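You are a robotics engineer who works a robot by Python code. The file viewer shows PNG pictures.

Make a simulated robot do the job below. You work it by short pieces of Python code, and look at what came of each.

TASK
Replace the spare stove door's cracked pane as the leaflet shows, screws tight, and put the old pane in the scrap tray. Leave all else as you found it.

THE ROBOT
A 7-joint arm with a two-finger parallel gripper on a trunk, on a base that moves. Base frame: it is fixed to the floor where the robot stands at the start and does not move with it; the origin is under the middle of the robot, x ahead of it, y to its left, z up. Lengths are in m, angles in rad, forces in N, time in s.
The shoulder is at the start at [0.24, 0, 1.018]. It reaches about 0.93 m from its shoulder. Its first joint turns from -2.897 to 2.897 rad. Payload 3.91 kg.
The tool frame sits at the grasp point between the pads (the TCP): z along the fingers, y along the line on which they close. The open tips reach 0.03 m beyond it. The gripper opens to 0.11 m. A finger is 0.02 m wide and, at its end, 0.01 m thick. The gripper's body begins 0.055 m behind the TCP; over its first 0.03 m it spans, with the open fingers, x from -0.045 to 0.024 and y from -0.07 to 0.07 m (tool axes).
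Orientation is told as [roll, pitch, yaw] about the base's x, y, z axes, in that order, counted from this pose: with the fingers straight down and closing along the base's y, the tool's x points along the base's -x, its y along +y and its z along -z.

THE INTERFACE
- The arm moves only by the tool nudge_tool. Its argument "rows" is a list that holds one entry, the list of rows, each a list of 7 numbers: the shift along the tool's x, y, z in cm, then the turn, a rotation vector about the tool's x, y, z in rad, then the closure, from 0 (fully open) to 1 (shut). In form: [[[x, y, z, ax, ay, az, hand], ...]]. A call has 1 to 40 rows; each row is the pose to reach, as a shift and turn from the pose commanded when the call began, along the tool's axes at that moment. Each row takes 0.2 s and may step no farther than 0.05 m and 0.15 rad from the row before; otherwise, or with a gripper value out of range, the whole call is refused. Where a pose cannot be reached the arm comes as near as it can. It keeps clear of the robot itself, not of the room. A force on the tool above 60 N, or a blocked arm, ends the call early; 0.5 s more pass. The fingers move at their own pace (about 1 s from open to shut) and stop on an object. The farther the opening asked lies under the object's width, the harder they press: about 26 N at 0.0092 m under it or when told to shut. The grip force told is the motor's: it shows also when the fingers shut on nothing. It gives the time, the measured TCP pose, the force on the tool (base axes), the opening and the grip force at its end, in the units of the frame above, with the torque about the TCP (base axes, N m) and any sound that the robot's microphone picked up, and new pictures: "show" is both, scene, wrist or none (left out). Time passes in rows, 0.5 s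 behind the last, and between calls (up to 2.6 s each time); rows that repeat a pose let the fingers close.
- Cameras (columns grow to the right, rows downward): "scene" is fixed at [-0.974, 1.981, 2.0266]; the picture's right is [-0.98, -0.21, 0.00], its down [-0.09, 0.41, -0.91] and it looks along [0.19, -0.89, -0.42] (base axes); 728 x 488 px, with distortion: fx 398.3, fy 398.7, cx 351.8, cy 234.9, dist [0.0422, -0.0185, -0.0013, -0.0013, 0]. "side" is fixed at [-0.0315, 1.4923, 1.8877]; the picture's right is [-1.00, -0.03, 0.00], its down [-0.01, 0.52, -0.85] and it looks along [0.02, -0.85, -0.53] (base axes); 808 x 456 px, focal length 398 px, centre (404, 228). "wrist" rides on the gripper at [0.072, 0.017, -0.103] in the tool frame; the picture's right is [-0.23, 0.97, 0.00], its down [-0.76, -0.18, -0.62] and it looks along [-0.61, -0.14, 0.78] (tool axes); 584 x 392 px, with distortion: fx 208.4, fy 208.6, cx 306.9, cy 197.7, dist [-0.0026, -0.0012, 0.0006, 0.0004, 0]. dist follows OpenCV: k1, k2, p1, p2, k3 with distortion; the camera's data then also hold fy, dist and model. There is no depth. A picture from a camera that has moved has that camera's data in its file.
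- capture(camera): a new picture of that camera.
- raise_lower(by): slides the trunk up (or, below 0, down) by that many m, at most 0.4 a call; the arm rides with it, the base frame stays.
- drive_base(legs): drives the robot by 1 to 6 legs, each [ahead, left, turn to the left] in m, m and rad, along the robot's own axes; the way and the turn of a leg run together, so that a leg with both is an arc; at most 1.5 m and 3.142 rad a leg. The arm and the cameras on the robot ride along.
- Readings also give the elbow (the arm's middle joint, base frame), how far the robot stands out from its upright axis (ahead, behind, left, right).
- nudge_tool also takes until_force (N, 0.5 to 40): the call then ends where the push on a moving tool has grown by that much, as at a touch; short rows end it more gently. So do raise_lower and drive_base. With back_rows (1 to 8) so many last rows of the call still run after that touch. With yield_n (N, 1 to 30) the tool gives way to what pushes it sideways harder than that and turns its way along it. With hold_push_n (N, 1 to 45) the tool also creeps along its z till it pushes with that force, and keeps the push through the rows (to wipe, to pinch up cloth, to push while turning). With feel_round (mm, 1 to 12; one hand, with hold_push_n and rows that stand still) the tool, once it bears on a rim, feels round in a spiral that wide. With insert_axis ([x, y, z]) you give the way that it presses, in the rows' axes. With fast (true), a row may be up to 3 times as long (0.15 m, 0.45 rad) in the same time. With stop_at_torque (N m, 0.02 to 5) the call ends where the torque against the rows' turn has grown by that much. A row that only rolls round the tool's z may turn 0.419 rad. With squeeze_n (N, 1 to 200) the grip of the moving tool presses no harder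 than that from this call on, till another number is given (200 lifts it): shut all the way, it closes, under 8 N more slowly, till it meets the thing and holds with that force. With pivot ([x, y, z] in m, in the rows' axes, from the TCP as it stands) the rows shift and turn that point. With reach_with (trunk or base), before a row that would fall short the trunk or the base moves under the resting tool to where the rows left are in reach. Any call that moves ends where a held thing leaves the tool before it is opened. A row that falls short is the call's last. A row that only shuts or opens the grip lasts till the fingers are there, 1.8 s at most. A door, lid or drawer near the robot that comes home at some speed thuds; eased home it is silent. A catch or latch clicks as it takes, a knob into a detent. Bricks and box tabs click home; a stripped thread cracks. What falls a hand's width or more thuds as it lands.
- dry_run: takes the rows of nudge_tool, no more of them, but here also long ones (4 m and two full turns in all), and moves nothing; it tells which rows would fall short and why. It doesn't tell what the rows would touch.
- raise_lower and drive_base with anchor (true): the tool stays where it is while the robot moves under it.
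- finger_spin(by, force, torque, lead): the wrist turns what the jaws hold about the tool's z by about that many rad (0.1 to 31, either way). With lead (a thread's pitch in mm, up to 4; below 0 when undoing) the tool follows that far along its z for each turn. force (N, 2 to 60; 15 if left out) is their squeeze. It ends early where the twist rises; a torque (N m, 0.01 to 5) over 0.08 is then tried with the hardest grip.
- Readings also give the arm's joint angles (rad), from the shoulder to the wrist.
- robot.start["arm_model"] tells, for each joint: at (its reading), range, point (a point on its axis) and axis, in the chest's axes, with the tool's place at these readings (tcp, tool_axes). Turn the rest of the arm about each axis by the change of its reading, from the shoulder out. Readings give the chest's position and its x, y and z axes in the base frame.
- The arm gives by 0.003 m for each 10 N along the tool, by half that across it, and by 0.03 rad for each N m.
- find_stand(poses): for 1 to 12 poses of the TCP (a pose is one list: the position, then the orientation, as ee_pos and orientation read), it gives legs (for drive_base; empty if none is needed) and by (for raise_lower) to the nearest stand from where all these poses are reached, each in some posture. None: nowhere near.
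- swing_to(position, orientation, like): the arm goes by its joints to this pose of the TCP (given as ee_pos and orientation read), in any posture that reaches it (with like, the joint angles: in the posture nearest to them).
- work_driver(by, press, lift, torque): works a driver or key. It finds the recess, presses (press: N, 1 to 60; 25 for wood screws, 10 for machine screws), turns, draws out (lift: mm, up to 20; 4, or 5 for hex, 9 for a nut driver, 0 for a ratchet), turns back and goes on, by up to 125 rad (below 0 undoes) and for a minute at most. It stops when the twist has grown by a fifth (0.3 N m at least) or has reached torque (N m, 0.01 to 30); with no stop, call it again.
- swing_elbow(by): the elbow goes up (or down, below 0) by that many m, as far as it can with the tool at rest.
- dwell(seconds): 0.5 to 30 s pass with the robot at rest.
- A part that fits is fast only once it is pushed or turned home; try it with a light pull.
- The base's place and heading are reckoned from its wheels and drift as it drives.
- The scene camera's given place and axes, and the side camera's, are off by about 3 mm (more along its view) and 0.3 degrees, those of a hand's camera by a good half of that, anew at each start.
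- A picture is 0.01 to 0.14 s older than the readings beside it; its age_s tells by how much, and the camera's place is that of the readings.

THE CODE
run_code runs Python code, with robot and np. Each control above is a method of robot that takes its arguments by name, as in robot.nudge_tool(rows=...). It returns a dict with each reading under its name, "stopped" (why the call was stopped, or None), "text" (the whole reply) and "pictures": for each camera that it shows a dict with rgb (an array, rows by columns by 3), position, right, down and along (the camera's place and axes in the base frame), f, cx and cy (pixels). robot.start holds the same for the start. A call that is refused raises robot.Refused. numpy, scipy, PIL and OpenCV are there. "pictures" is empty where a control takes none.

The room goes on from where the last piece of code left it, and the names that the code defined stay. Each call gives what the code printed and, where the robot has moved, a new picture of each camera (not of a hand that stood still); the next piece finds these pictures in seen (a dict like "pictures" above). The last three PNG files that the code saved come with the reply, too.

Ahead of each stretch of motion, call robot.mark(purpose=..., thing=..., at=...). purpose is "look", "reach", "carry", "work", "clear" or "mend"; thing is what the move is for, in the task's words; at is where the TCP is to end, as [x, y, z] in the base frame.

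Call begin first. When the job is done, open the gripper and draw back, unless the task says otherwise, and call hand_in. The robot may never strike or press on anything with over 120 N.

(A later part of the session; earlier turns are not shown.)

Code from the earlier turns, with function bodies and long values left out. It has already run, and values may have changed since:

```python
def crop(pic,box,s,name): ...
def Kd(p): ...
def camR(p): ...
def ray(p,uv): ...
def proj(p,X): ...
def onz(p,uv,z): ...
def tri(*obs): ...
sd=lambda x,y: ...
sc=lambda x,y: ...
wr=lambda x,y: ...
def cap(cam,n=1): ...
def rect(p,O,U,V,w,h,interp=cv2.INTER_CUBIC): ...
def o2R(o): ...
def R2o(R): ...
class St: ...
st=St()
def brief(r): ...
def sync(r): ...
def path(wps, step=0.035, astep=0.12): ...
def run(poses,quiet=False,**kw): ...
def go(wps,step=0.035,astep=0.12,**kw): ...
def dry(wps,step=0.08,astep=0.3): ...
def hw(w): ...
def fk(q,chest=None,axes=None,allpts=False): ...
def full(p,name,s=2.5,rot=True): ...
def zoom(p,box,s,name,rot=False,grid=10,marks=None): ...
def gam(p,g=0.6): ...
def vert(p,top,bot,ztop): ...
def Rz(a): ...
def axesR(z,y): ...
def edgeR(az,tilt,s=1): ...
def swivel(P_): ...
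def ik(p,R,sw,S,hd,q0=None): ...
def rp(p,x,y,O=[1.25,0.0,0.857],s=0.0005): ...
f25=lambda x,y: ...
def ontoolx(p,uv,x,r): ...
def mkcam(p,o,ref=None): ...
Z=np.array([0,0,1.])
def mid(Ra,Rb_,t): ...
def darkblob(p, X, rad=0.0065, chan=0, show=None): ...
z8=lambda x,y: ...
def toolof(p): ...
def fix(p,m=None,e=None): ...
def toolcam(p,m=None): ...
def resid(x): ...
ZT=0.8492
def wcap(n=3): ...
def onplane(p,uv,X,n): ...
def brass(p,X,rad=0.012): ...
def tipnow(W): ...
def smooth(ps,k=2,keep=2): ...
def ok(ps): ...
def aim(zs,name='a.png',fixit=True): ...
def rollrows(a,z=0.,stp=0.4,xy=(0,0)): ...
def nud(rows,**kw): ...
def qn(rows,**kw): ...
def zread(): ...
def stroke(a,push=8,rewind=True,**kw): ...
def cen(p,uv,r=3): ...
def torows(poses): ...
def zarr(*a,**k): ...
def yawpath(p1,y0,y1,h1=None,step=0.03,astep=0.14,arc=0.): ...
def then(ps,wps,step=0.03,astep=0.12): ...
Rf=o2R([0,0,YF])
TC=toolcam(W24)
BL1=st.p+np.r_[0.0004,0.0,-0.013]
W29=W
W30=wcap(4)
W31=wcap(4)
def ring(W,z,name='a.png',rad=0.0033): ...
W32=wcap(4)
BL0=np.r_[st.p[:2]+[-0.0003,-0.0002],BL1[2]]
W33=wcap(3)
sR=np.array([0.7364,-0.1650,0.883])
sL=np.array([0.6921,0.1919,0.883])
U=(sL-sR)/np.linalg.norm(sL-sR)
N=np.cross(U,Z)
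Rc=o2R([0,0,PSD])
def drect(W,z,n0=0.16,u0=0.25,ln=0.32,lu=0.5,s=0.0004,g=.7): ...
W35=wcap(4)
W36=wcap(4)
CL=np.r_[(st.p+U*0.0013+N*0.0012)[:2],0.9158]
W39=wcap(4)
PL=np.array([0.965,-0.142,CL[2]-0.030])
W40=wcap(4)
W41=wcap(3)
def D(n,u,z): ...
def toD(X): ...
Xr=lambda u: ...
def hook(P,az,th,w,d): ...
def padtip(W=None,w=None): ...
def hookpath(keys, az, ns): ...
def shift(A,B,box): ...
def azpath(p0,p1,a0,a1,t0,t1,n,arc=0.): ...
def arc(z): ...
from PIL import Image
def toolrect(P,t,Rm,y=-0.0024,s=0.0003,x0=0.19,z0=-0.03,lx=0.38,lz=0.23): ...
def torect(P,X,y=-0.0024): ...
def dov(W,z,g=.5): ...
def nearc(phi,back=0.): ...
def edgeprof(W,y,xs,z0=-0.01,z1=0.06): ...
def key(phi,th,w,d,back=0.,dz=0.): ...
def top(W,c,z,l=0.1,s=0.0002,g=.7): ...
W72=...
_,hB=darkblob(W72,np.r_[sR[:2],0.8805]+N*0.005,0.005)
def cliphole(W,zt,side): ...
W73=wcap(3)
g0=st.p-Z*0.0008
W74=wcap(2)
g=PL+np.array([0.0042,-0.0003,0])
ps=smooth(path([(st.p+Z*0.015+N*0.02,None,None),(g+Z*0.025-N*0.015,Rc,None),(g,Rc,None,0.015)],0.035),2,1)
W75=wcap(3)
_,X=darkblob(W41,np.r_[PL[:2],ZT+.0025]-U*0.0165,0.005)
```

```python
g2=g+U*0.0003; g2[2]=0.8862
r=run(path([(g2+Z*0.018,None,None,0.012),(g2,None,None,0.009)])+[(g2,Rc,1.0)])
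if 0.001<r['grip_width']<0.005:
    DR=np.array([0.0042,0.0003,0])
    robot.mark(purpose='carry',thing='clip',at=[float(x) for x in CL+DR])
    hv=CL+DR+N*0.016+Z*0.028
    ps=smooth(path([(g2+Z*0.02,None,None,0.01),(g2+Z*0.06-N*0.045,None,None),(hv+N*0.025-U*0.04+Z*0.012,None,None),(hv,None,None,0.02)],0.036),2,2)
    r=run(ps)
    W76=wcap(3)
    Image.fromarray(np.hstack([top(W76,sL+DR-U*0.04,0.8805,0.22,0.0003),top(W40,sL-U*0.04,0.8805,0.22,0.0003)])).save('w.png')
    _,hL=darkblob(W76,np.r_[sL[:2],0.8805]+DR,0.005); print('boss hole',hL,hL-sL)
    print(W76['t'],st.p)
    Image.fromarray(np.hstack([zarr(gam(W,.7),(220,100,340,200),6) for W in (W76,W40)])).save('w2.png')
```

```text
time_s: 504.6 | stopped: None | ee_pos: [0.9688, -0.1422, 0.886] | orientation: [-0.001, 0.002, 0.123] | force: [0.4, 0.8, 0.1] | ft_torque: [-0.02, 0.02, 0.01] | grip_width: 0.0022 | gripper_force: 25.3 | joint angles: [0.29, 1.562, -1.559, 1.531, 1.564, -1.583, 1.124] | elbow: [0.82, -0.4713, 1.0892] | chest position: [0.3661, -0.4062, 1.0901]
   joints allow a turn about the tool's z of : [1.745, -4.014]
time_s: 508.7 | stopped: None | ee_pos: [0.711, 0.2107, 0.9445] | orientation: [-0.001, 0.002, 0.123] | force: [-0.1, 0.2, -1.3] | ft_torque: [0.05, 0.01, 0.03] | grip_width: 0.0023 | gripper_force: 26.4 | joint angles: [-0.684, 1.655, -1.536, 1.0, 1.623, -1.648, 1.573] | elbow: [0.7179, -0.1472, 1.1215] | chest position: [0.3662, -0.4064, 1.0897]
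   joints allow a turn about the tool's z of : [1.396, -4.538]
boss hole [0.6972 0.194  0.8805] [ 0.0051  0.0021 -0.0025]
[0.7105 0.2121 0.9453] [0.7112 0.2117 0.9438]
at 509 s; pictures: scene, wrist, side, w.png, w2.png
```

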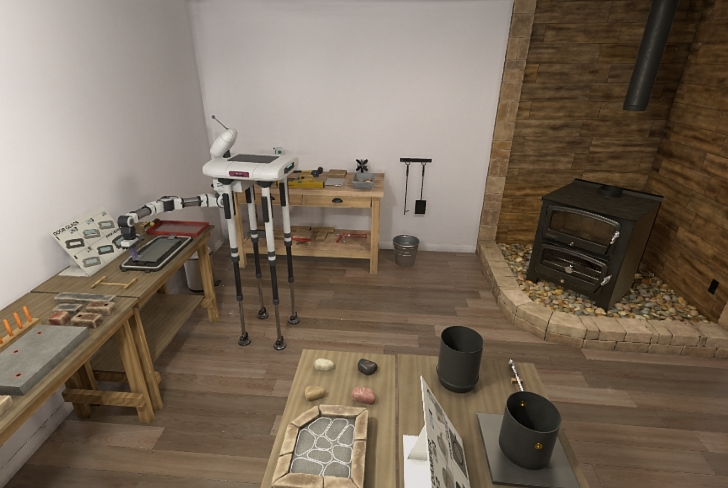

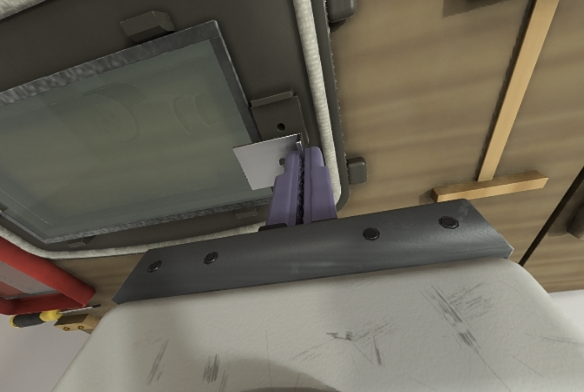

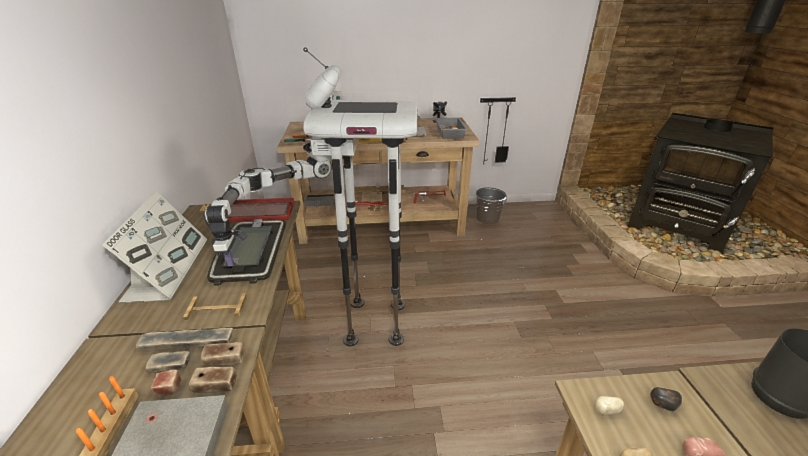

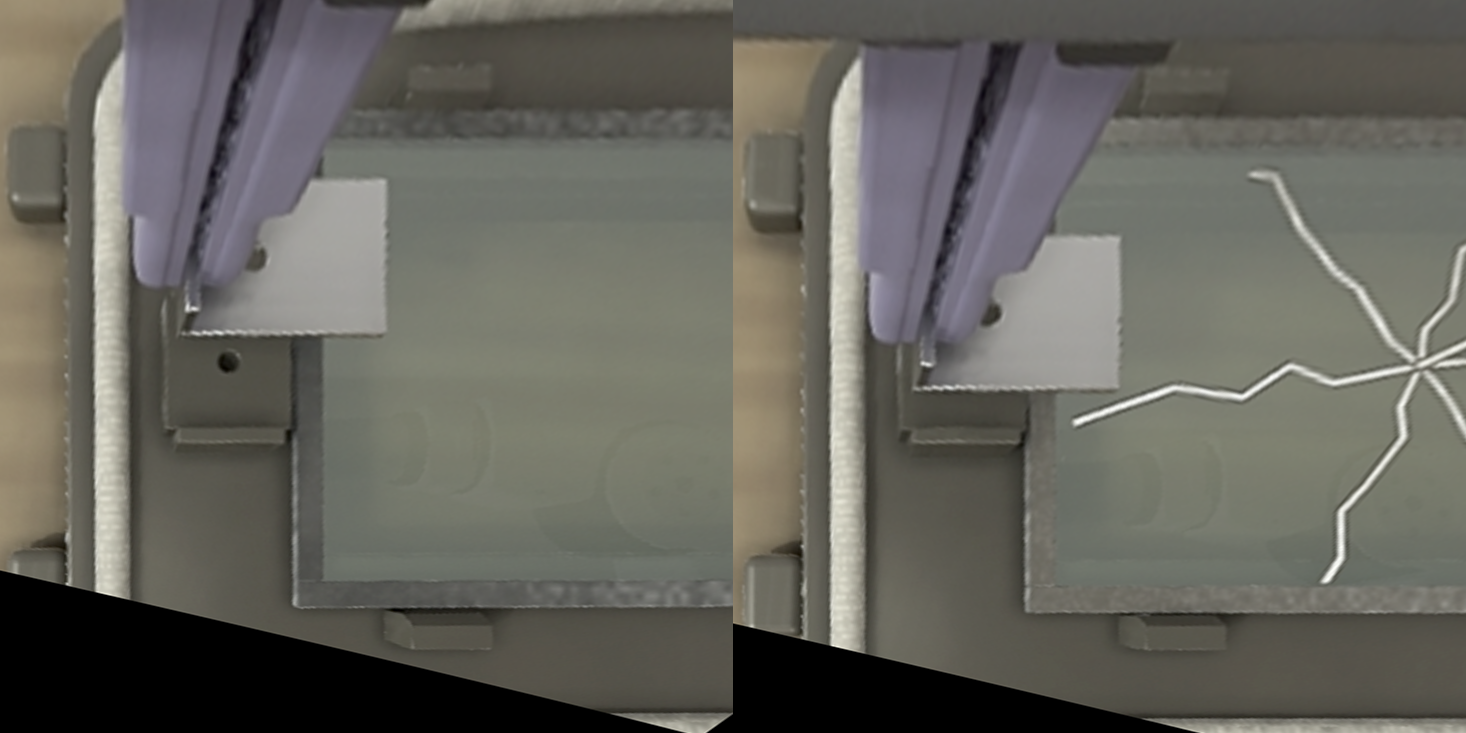

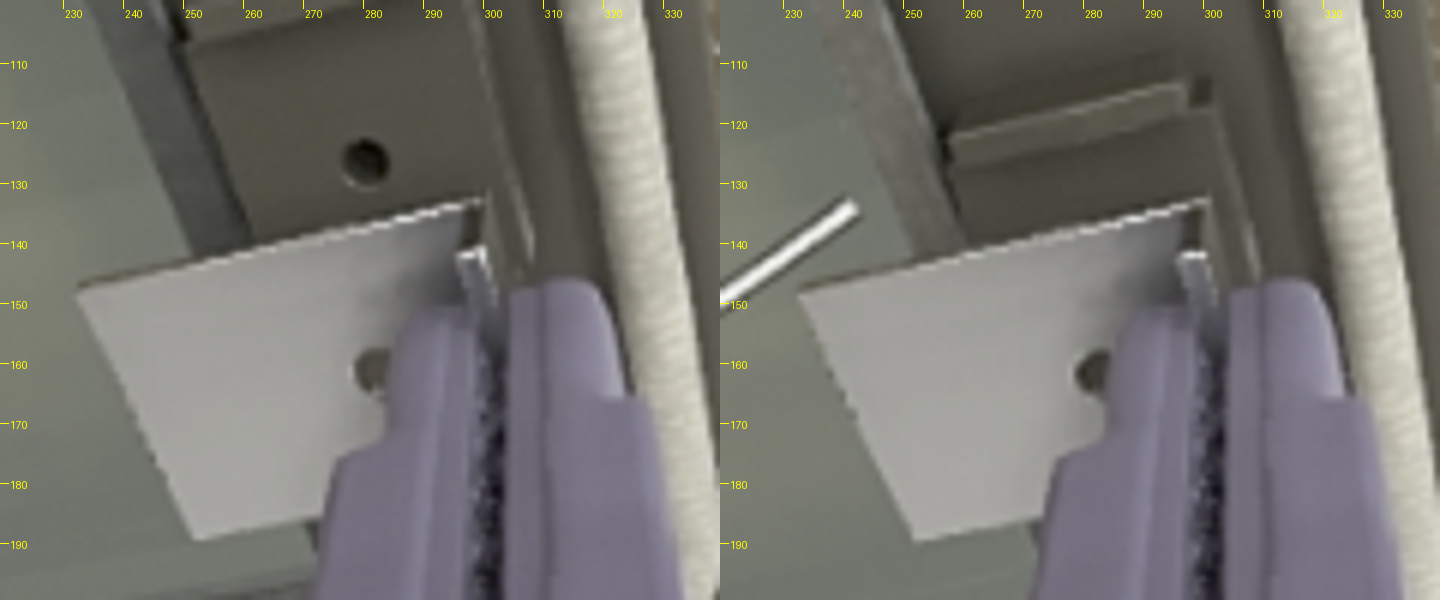

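```python
ch=onplane(TC,(282,161.3),[0,0,0.034],[0,0,1]); X=W76['t']+W76['R']@ch; print(ch,X,hL-X)
g=st.p+(hL-X); g[2]=0.917; print(g,CL+DR)
g[:2]=0.7*g[:2]+0.3*(CL+DR)[:2]
robot.mark(purpose='carry',thing='clip',at=[float(x) for x in g])
r=go([(g+Z*0.012,None,None,0.012),(g+Z*0.006,None,None,0.006)])
r=go([(g-Z*0.0025,None,None,0.002)],until_force=2.5)
W77=wcap(3); print(W77['t'])
Image.fromarray(np.hstack([top(W77,hL,0.883,0.07,0.0001,.5),top(W39,sL,0.883,0.07,0.0001,.5)])).save('w.png')
```

```text
[-0.0002 -0.017   0.034 ] [0.7128 0.1952 0.9113] [-0.0156 -0.0012 -0.0308]
[0.6956 0.2105 0.917 ] [0.6953 0.2097 0.9158]
time_s: 509.7 | stopped: None | ee_pos: [0.6939, 0.2089, 0.9245] | orientation: [-0.001, 0.002, 0.124] | force: [0.4, 0.1, -0.4] | ft_torque: [0.0, 0.0, 0.0] | grip_width: 0.0023 | gripper_force: 25.5 | joint angles: [-0.679, 1.641, -1.571, 1.058, 1.632, -1.606, 1.62] | elbow: [0.7219, -0.1517, 1.1174] | chest position: [0.3662, -0.4062, 1.0893]
   joints allow a turn about the tool's z of : [1.396, -4.538]
time_s: 511.6 | stopped: stopped in row 5: the force on the tool changed by as much as was asked; the commanded pose now lies on the row's line, as far along as the tool got | ee_pos: [0.6939, 0.2102, 0.9153] | orientation: [0.0, 0.002, 0.123] | force: [0.2, -0.3, 0.5] | ft_torque: [-0.01, 0.05, 0.0] | grip_width: 0.0023 | gripper_force: 26.5 | joint angles: [-0.679, 1.627, -1.573, 1.058, 1.623, -1.597, 1.62] | elbow: [0.7194, -0.1493, 1.1087] | chest position: [0.3661, -0.4062, 1.0893]
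   joints allow a turn about the tool's z of : [1.396, -4.538]
   stopped in row 5 : the force on the tool changed by as much as was asked; the commanded pose now lies on the row's line, as far along as the tool got
[0.6938 0.2103 0.9165]
at 512 s; pictures: scene, wrist, side, w.png
```

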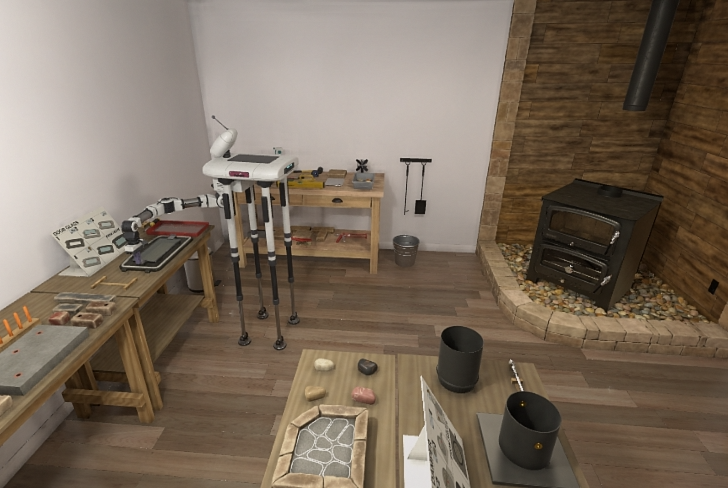

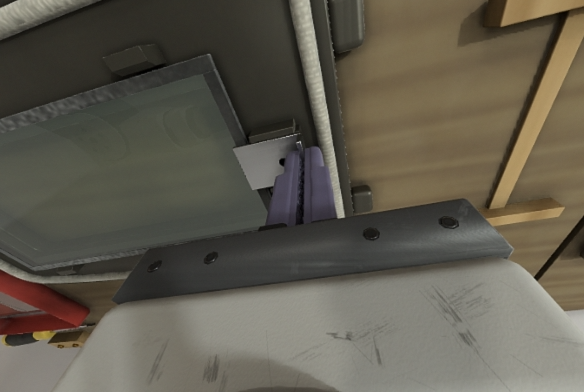

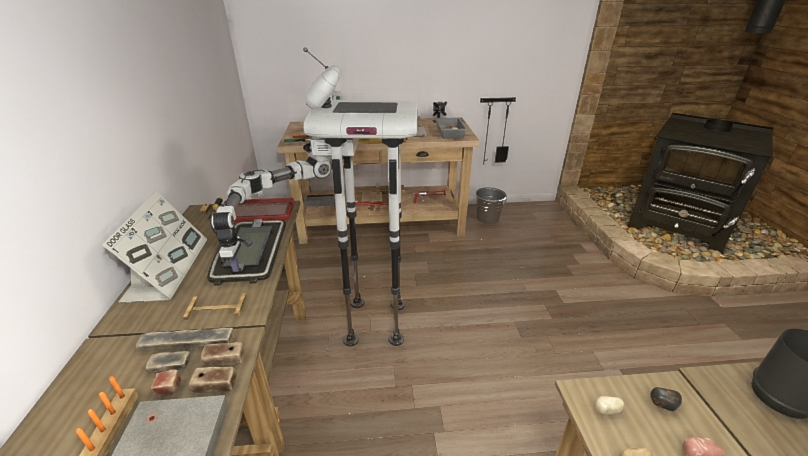

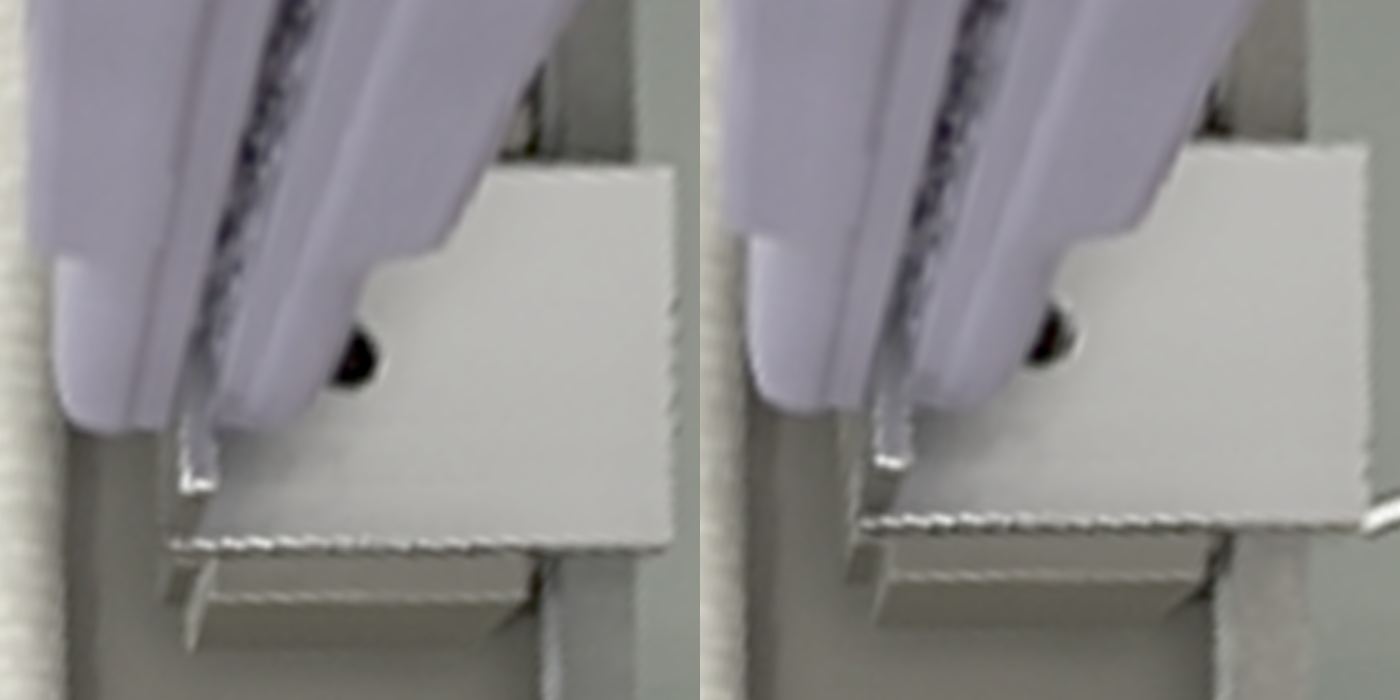

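```python
g=st.p-U*0.0018+Z*0.0003+N*0.0003
robot.mark(purpose='carry',thing='clip',at=[float(x) for x in g])
r=run([(g,st.R,1.0)])
W78=wcap(3); print(W78['t'])
Image.fromarray(np.hstack([top(W78,hL,0.883,0.07,0.0001,.5),top(W39,sL,0.883,0.07,0.0001,.5)])).save('w.png')
```

```text
time_s: 511.9 | stopped: None | ee_pos: [0.6948, 0.2081, 0.9161] | orientation: [0.0, 0.002, 0.123] | force: [0.0, -1.1, -0.7] | ft_torque: [0.05, 0.01, -0.01] | grip_width: 0.0023 | gripper_force: 26.4 | joint angles: [-0.672, 1.627, -1.573, 1.065, 1.623, -1.597, 1.621] | elbow: [0.7256, -0.1526, 1.1096] | chest position: [0.3661, -0.4063, 1.0893]
   joints allow a turn about the tool's z of : [1.396, -4.538]
[0.6952 0.2087 0.9159]
at 512 s; pictures: scene, wrist, side, w.png
```

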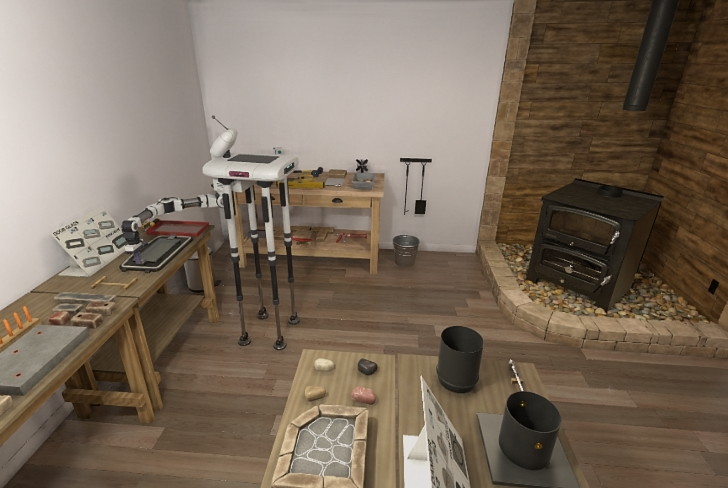

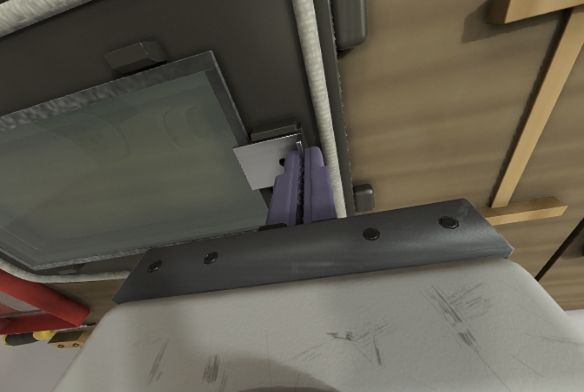

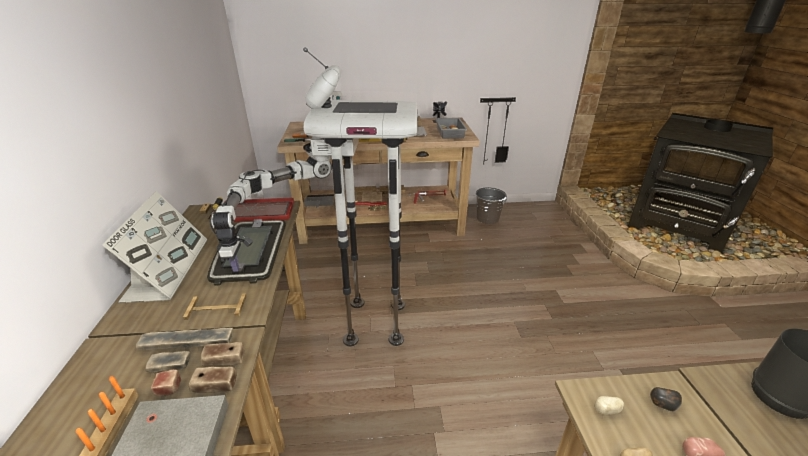

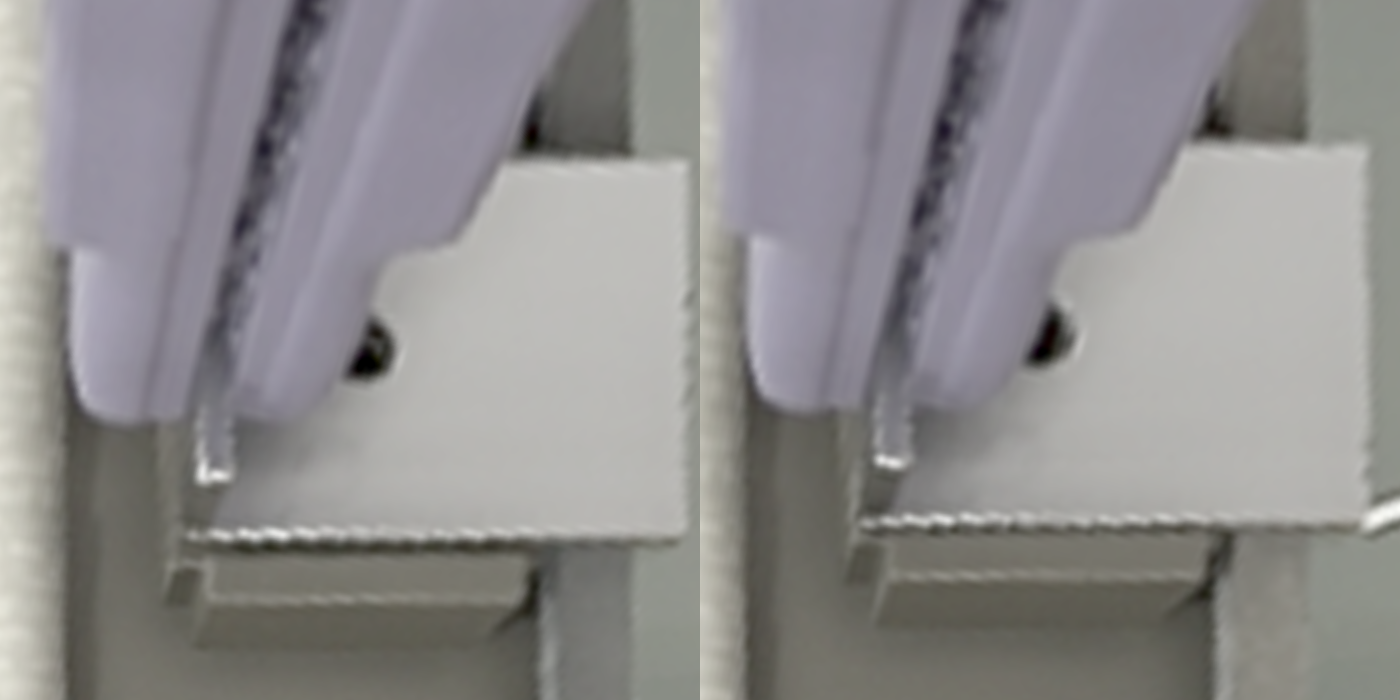

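```python
g0=st.p.copy()
robot.mark(purpose='clear',thing='clip',at=[float(x) for x in g0+Z*0.03])
r=run([(g0,st.R,hw(0.018)),(g0+Z*0.01,Rc,hw(0.018)),(g0+Z*0.032,Rc,hw(0.018))])
W79=wcap(3)
g=BL0+np.array([0.003,-0.0003,0]); g[2]=0.922
robot.mark(purpose='reach',thing='screw',at=[float(g[0]),float(g[1]),0.901])
ps=smooth(path([((0.85,-0.08,0.985),o2R([0,0,0.9]),hw(0.022)),(g+Z*0.035+np.array([-0.015,0.012,0]),Rf,None),(g,Rf,None,0.015)],0.04),2,0)
if ok(ps):
    r=run(ps)
    W80=wcap(3)
    Image.fromarray(np.hstack([top(W79,hL,0.883),top(W80,g,.873),top(W33,BL0,.873)])).save('w.png')
    X,dia=brass(W80,np.r_[g[:2],0.873],0.009); print(X,dia,X-W80['t'],W80['t']-g)
    X,dia=brass(W33,np.r_[BL0[:2],0.873],0.009); print(X,dia,X-W33['t'])
    Image.fromarray(np.hstack([zarr(gam(W,.8),(270,110,340,180),8) for W in (W80,W33,W32)])).save('w2.png')
```

```text
time_s: 513.4 | stopped: None | ee_pos: [0.6951, 0.2064, 0.9473] | orientation: [0.0, 0.002, 0.123] | force: [-0.5, -0.4, 0.4] | ft_torque: [0.01, 0.01, 0.0] | grip_width: 0.0182 | gripper_force: 0.1 | joint angles: [-0.674, 1.662, -1.536, 1.056, 1.635, -1.646, 1.62] | elbow: [0.7244, -0.1512, 1.1247] | chest position: [0.3662, -0.4062, 1.0893]
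   joints allow a turn about the tool's z of : [1.396, -4.538]
every row is in reach
time_s: 518.1 | stopped: None | ee_pos: [1.0891, -0.3276, 0.924] | orientation: [-0.002, -0.002, 1.686] | force: [-0.4, -0.6, -0.6] | ft_torque: [0.03, -0.02, 0.0] | grip_width: 0.0212 | gripper_force: 0.0 | joint angles: [0.49, 1.555, -1.442, 1.218, 1.513, -1.684, -0.953] | elbow: [0.8032, -0.5401, 1.0911] | chest position: [0.3661, -0.4062, 1.0897]
   joints allow a turn about the tool's z of : [4.014, -1.92]
[ 1.0891 -0.3278  0.873 ] 0.019740274673382248 [-0.0011 -0.0003 -0.0504] [ 0.0018 -0.      0.0014]
[ 1.0855 -0.3271  0.873 ] 0.020099253913888816 [ 0.0009  0.0003 -0.0547]
at 518 s; pictures: scene, wrist, side, w.png, w2.png
```

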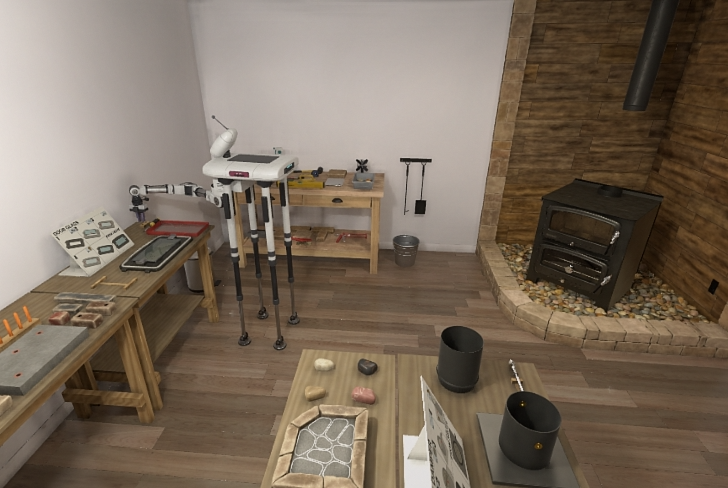

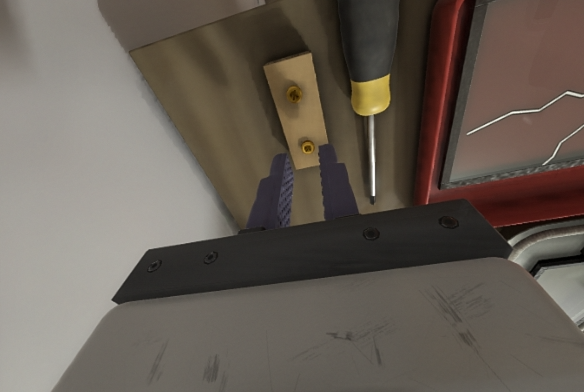

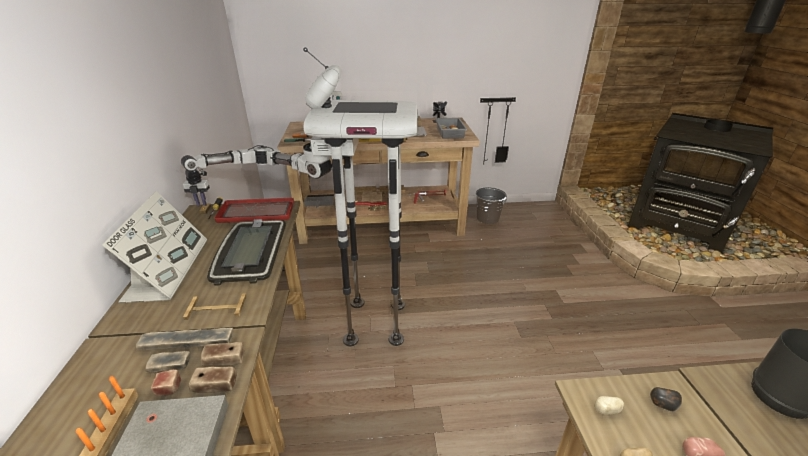

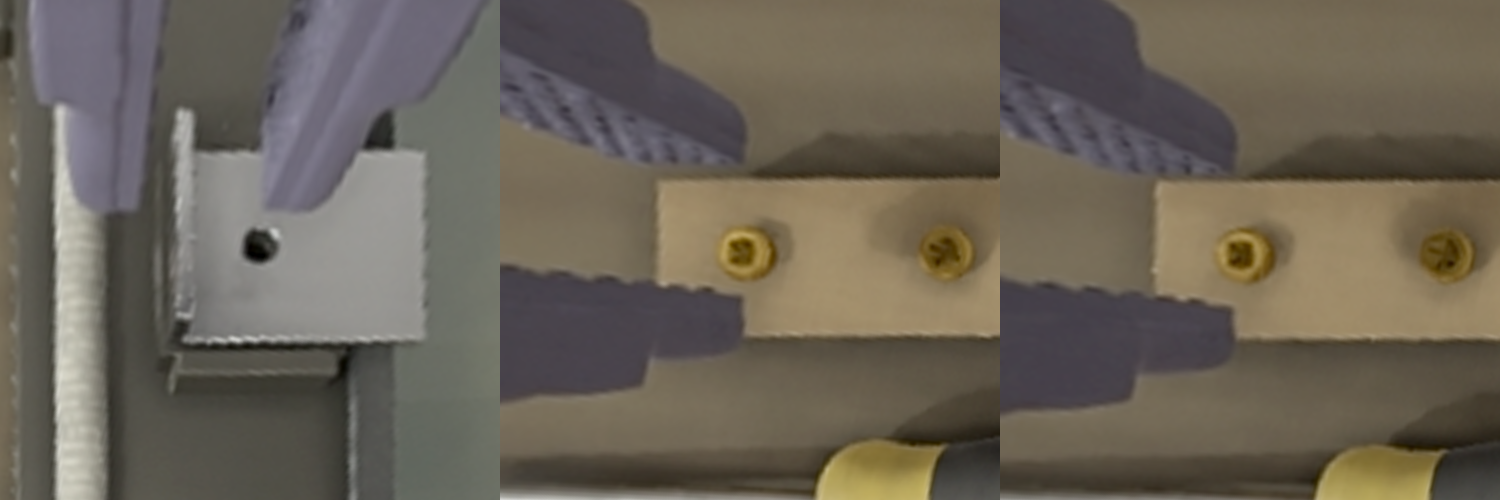

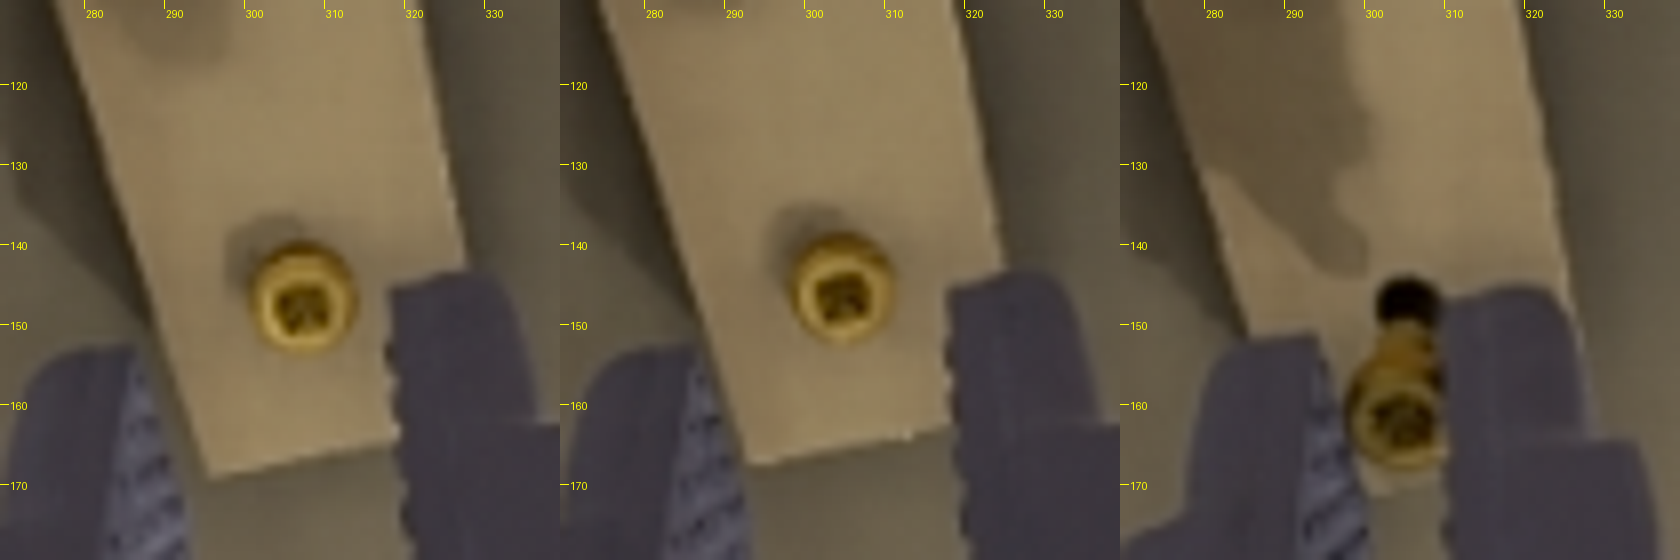

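```python
g2=g-N*0.0015+U*0.0003; g2[2]=0.9005
r=run(path([(g2+Z*0.011,None,None,0.011),(g2,None,None,0.0056)])+[(g2,Rf,1.0)])
W81=wcap(2)
_,cL=darkblob(W79,np.r_[hL[:2],0.883]-U*0.002,0.005); print(cL,W79['t'])
if 0.007<r['grip_width']<0.013:
    hv=np.array([0.6972+0.0007+0.0005,0.1920,0.9315])
    robot.mark(purpose='carry',thing='screw',at=[float(hv[0]),float(hv[1]),0.917])
    ps=smooth(path([(g2+Z*0.016,None,None,0.008),(g2+Z*0.05+np.array([-0.01,0.01,0]),None,None),((0.85,-0.08,0.98),None,None),(hv+Z*0.025-U*0.03+N*0.01,None,None),(hv+Z*0.008,None,None,0.02),(hv,None,None)],0.04),2,2)
    r=run(ps)
    W82=wcap(3); print(W82['t'],st.p)
    ring(W82,0.883,'a.png')
    Image.fromarray(np.hstack([zarr(gam(W,.8),(270,110,340,180),8) for W in (W81,W82,W31)])).save('w2.png')
```

```text
time_s: 519.6 | stopped: None | ee_pos: [1.0891, -0.3274, 0.9021] | orientation: [-0.002, -0.002, 1.693] | force: [0.5, 0.5, 0.6] | ft_torque: [0.01, 0.0, 0.01] | grip_width: 0.0093 | gripper_force: 25.3 | joint angles: [0.497, 1.534, -1.473, 1.232, 1.506, -1.649, -0.956] | elbow: [0.7992, -0.5407, 1.0789] | chest position: [0.3661, -0.4062, 1.0895]
   joints allow a turn about the tool's z of : [4.014, -1.92]
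[0.698  0.1923 0.883 ] [0.6949 0.2081 0.9492]
time_s: 524.7 | stopped: None | ee_pos: [0.6983, 0.1913, 0.9316] | orientation: [-0.002, 0.0, 1.693] | force: [0.1, 0.5, -0.5] | ft_torque: [0.0, 0.0, -0.02] | grip_width: 0.0093 | gripper_force: 26.1 | joint angles: [-0.613, 1.632, -1.515, 1.155, 1.602, -1.642, 0.084] | elbow: [0.7391, -0.1657, 1.1102] | chest position: [0.3647, -0.4058, 1.0847]
   joints allow a turn about the tool's z of : [2.967, -2.967]
[0.6989 0.1912 0.9324] [0.6984 0.192  0.9315]
tip [0.6982 0.1916 0.8919] foot px [[305.1613 147.6123]]
at 525 s; pictures: scene, wrist, side, a.png, w2.png
```

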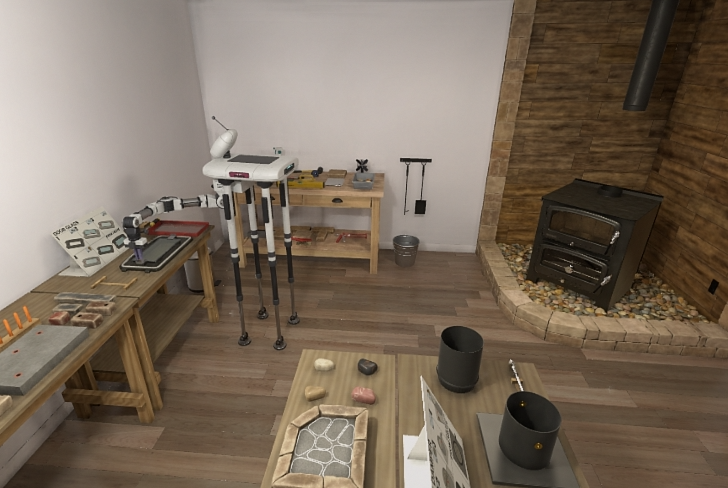

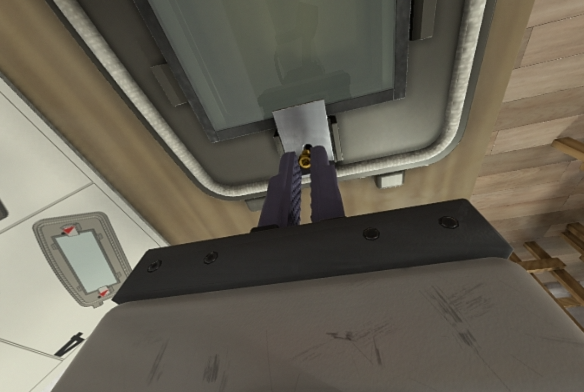

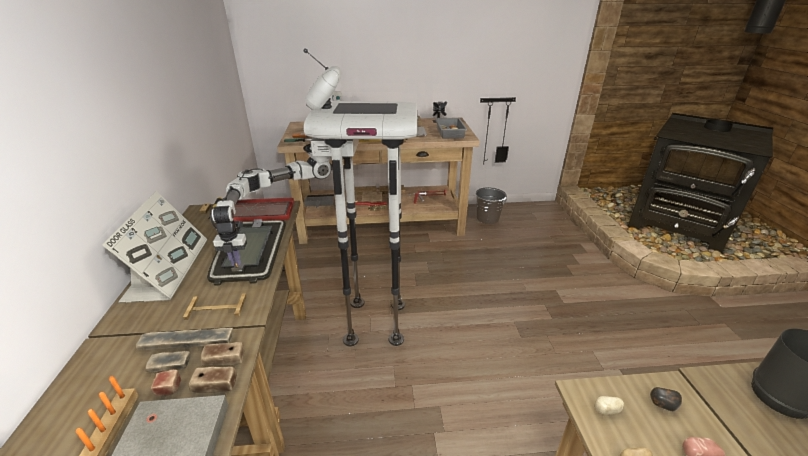

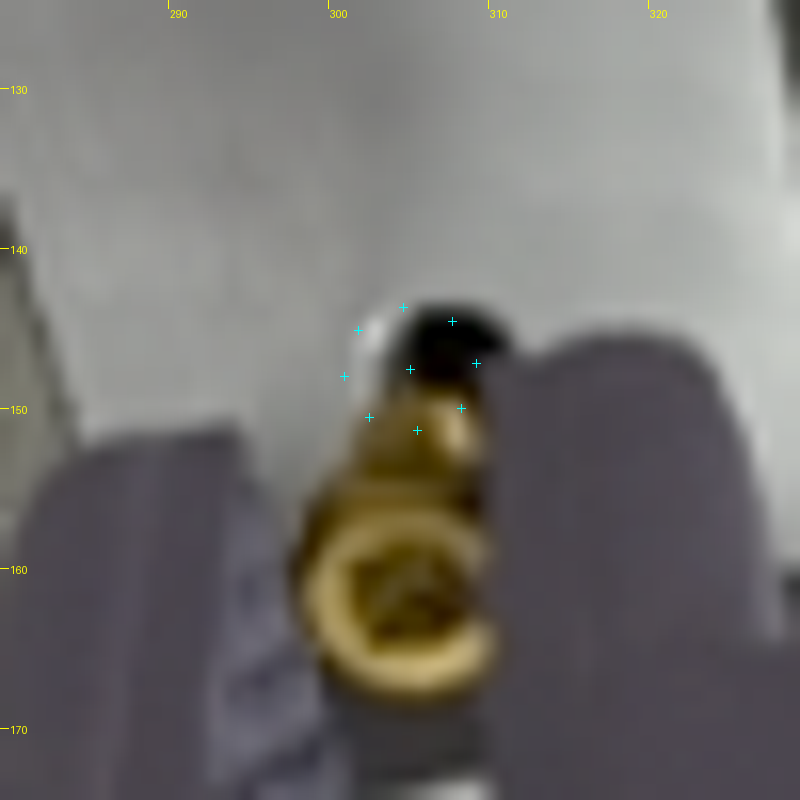

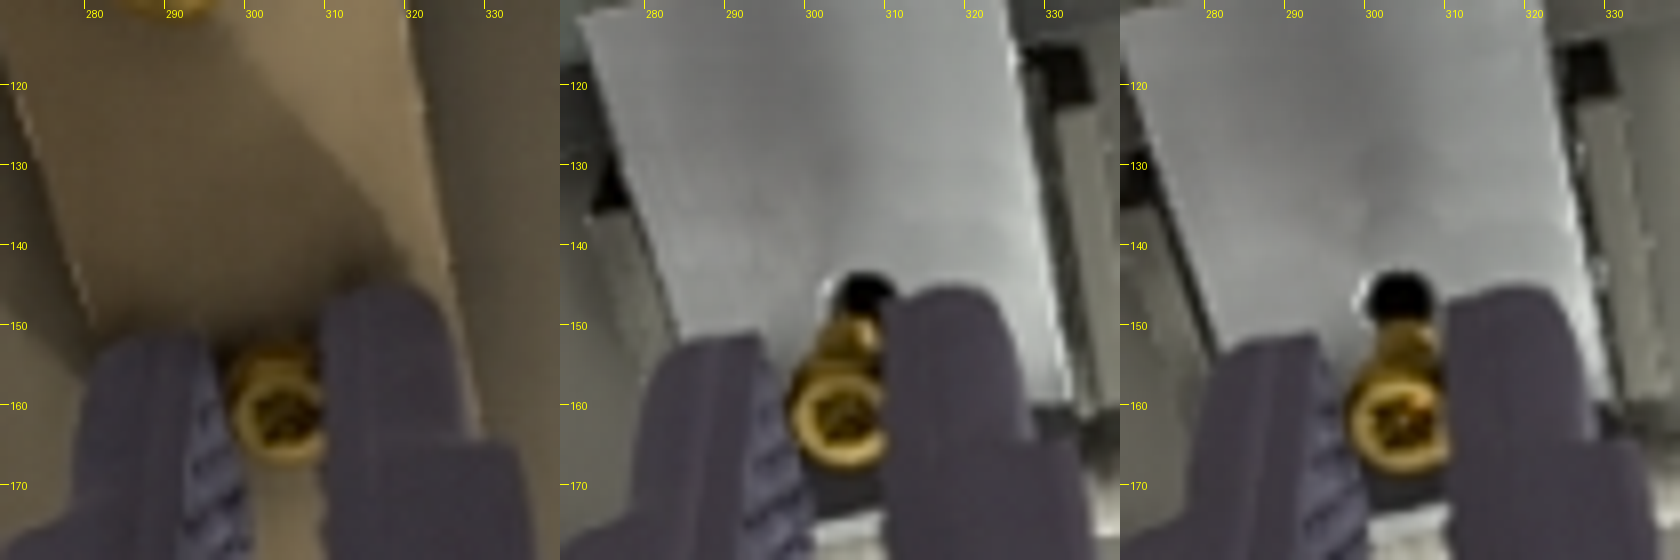

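```python
g=st.p-N*0.0021+U*0.0004
robot.mark(purpose='carry',thing='screw',at=[float(g[0]),float(g[1]),0.917])
r=run([(g-Z*0.003,Rf,1.0),(g-Z*0.0055,Rf,1.0)])
W83=wcap(3); ring(W83,0.883,'a.png')
r=go([(np.r_[g[:2],0.9135],None,None,0.0022)],until_force=2.5)
W84=wcap(3); print(W84['t'])
Image.fromarray(np.hstack([zarr(gam(W,.8),(260,100,350,190),6) for W in (W83,W84,W30)])).save('w2.png')
```

```text
time_s: 525.4 | stopped: None | ee_pos: [0.6965, 0.1928, 0.9278] | orientation: [-0.001, 0.0, 1.693] | force: [0.7, 0.1, 0.8] | ft_torque: [0.0, 0.0, 0.02] | grip_width: 0.0093 | gripper_force: 25.4 | joint angles: [-0.614, 1.623, -1.518, 1.157, 1.597, -1.637, 0.087] | elbow: [0.7353, -0.1675, 1.1037] | chest position: [0.3648, -0.4058, 1.0847]
   joints allow a turn about the tool's z of : [2.967, -2.967]
tip [0.6966 0.1911 0.8861] foot px [[305.1502 150.9048]]
time_s: 527.1 | stopped: stopped in row 6: the force on the tool changed by as much as was asked; the commanded pose now lies on the row's line, as far along as the tool got | ee_pos: [0.6948, 0.1908, 0.9185] | orientation: [-0.001, -0.002, 1.693] | force: [-1.4, 0.1, 0.3] | ft_torque: [0.01, 0.0, -0.01] | grip_width: 0.0093 | gripper_force: 26.5 | joint angles: [-0.611, 1.609, -1.52, 1.168, 1.585, -1.628, 0.094] | elbow: [0.7384, -0.1676, 1.1018] | chest position: [0.3647, -0.4058, 1.0847]
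   joints allow a turn about the tool's z of : [2.793, -2.967]
   stopped in row 6 : the force on the tool changed by as much as was asked; the commanded pose now lies on the row's line, as far along as the tool got
[0.6962 0.1914 0.9181]
at 527 s; pictures: scene, wrist, side, a.png, w2.png
```

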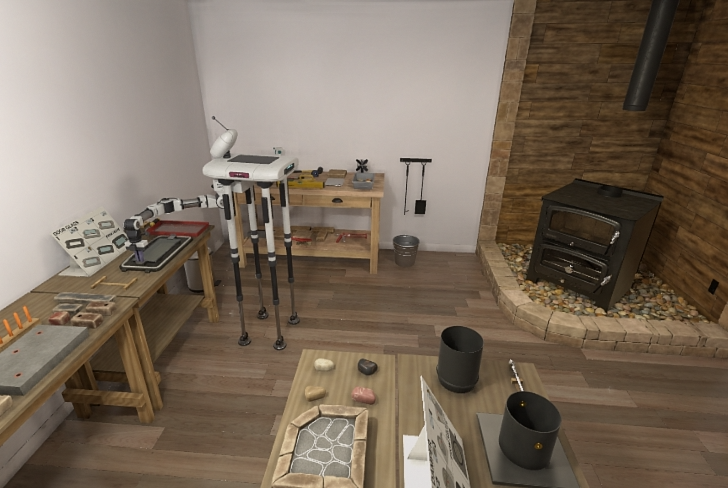

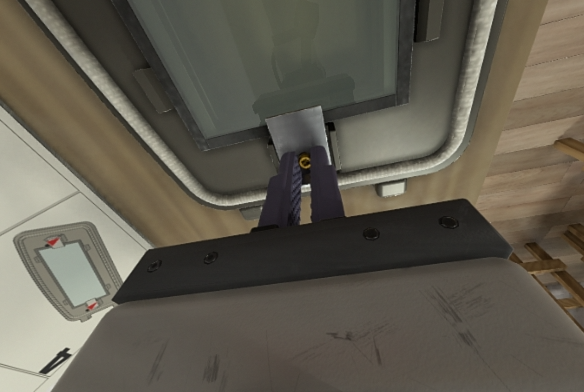

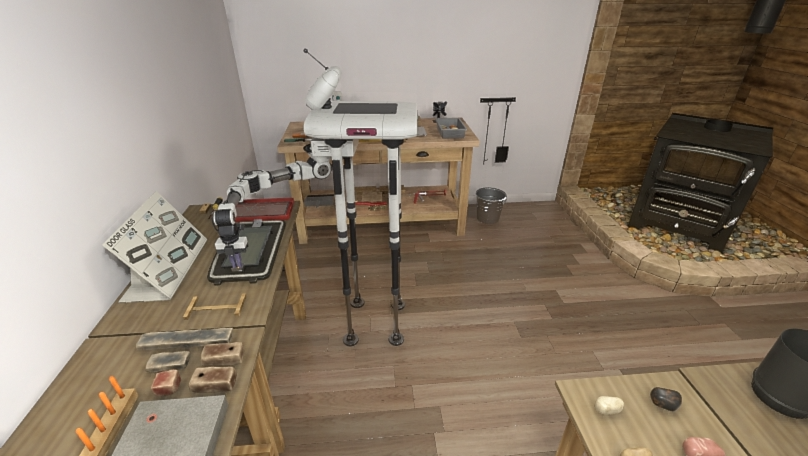

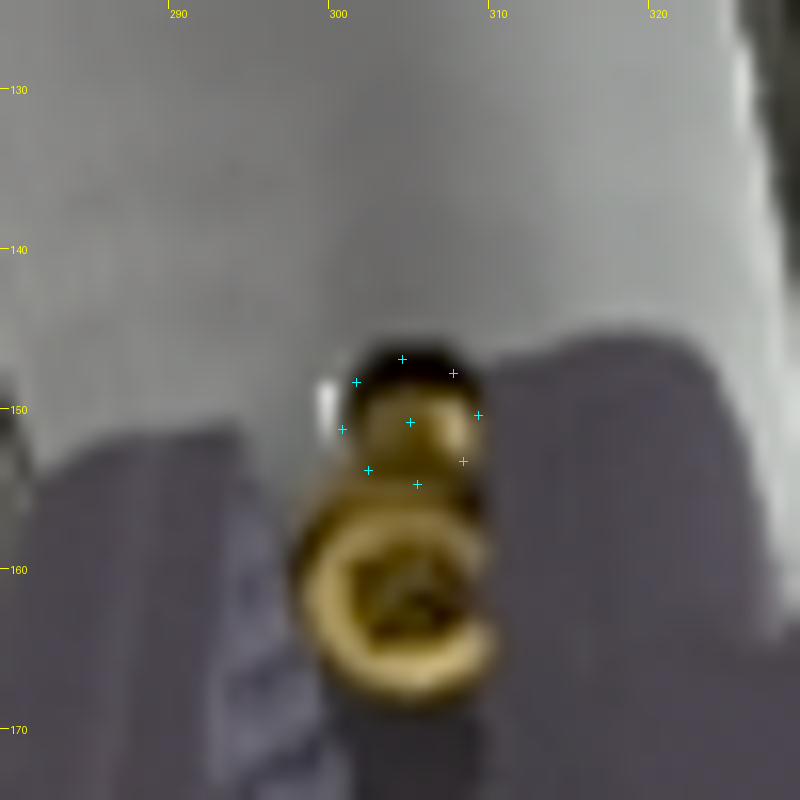

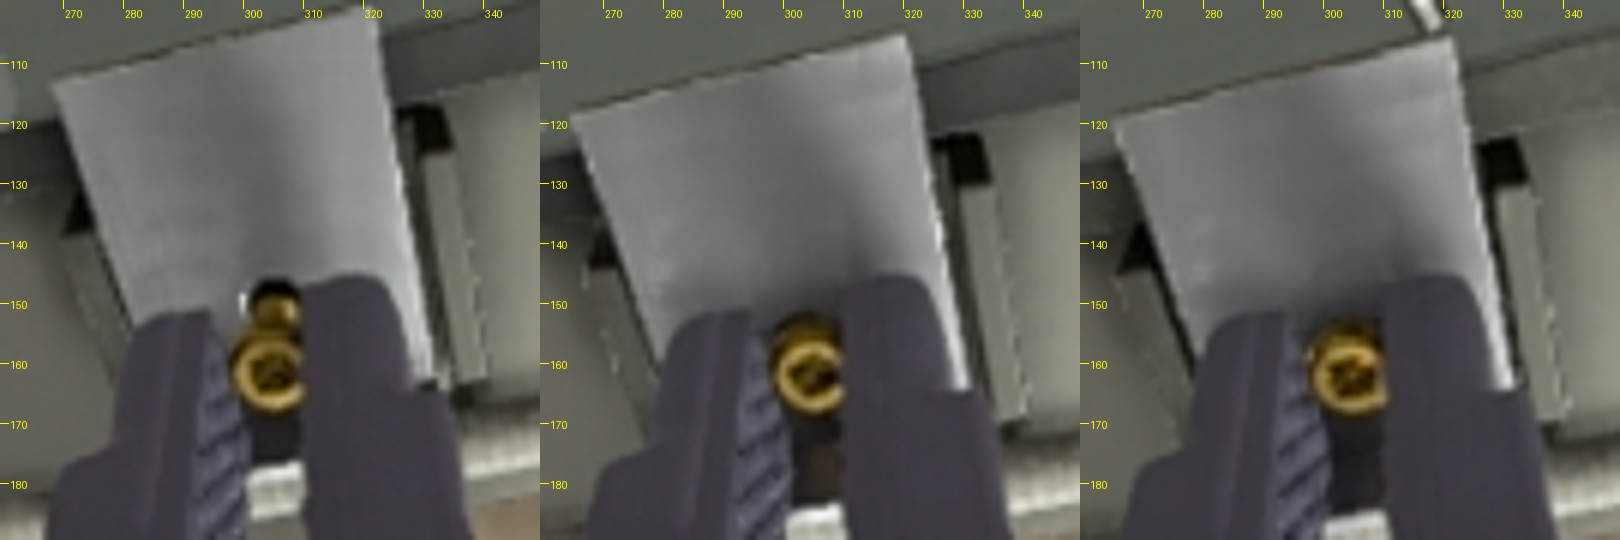

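```python
g0=st.p.copy(); R0=st.R
robot.mark(purpose='clear',thing='screw',at=[float(x) for x in g0+Z*0.03])
r=run([(g0,R0,hw(0.022)),(g0+Z*0.01,R0,hw(0.022)),(g0+Z*0.03,R0,hw(0.022))])
W85=wcap(3)
g=BL1+np.array([0.0018,-0.0008,0]); g[2]=0.922
robot.mark(purpose='reach',thing='screw',at=[float(g[0]),float(g[1]),0.901])
ps=smooth(path([((0.85,-0.08,0.985),Rf,hw(0.022)),(g+Z*0.035+np.array([-0.015,0.012,0]),Rf,None),(g,Rf,None,0.015)],0.042),2,0)
r=run(ps)
W86=wcap(3)
Image.fromarray(np.hstack([top(W85,hL,0.891),top(W29,sL,0.891),top(W86,W86['t'],.873)])).save('w.png')
print(W86['t']-g, brass(W85,np.r_[hL[:2],0.891]),brass(W29,np.r_[sL[:2],0.891]))
```

```text
time_s: 528.6 | stopped: None | ee_pos: [0.6952, 0.1914, 0.9483] | orientation: [-0.001, -0.002, 1.693] | force: [-0.4, 0.2, 0.7] | ft_torque: [0.0, -0.05, 0.0] | grip_width: 0.0222 | gripper_force: 0.0 | joint angles: [-0.62, 1.642, -1.485, 1.148, 1.599, -1.674, 0.086] | elbow: [0.7353, -0.1657, 1.1143] | chest position: [0.3647, -0.4059, 1.0847]
   joints allow a turn about the tool's z of : [2.967, -2.967]
time_s: 532.9 | stopped: None | ee_pos: [1.0925, -0.3677, 0.9223] | orientation: [-0.003, 0.0, 1.686] | force: [-0.8, 1.1, -0.2] | ft_torque: [0.0, -0.02, 0.0] | grip_width: 0.0222 | gripper_force: 0.1 | joint angles: [0.559, 1.552, -1.433, 1.23, 1.504, -1.693, -1.011] | elbow: [0.7916, -0.5621, 1.0843] | chest position: [0.3658, -0.4059, 1.0866]
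   joints allow a turn about the tool's z of : [4.014, -1.92]
[ 0.0007 -0.0019 -0.0003] (array([0.6949, 0.1913, 0.891 ]), np.float64(0.011241397814105011)) (array([0.691 , 0.1904, 0.891 ]), np.float64(0.011364604538613434))
at 533 s; pictures: scene, wrist, side, w.png
```

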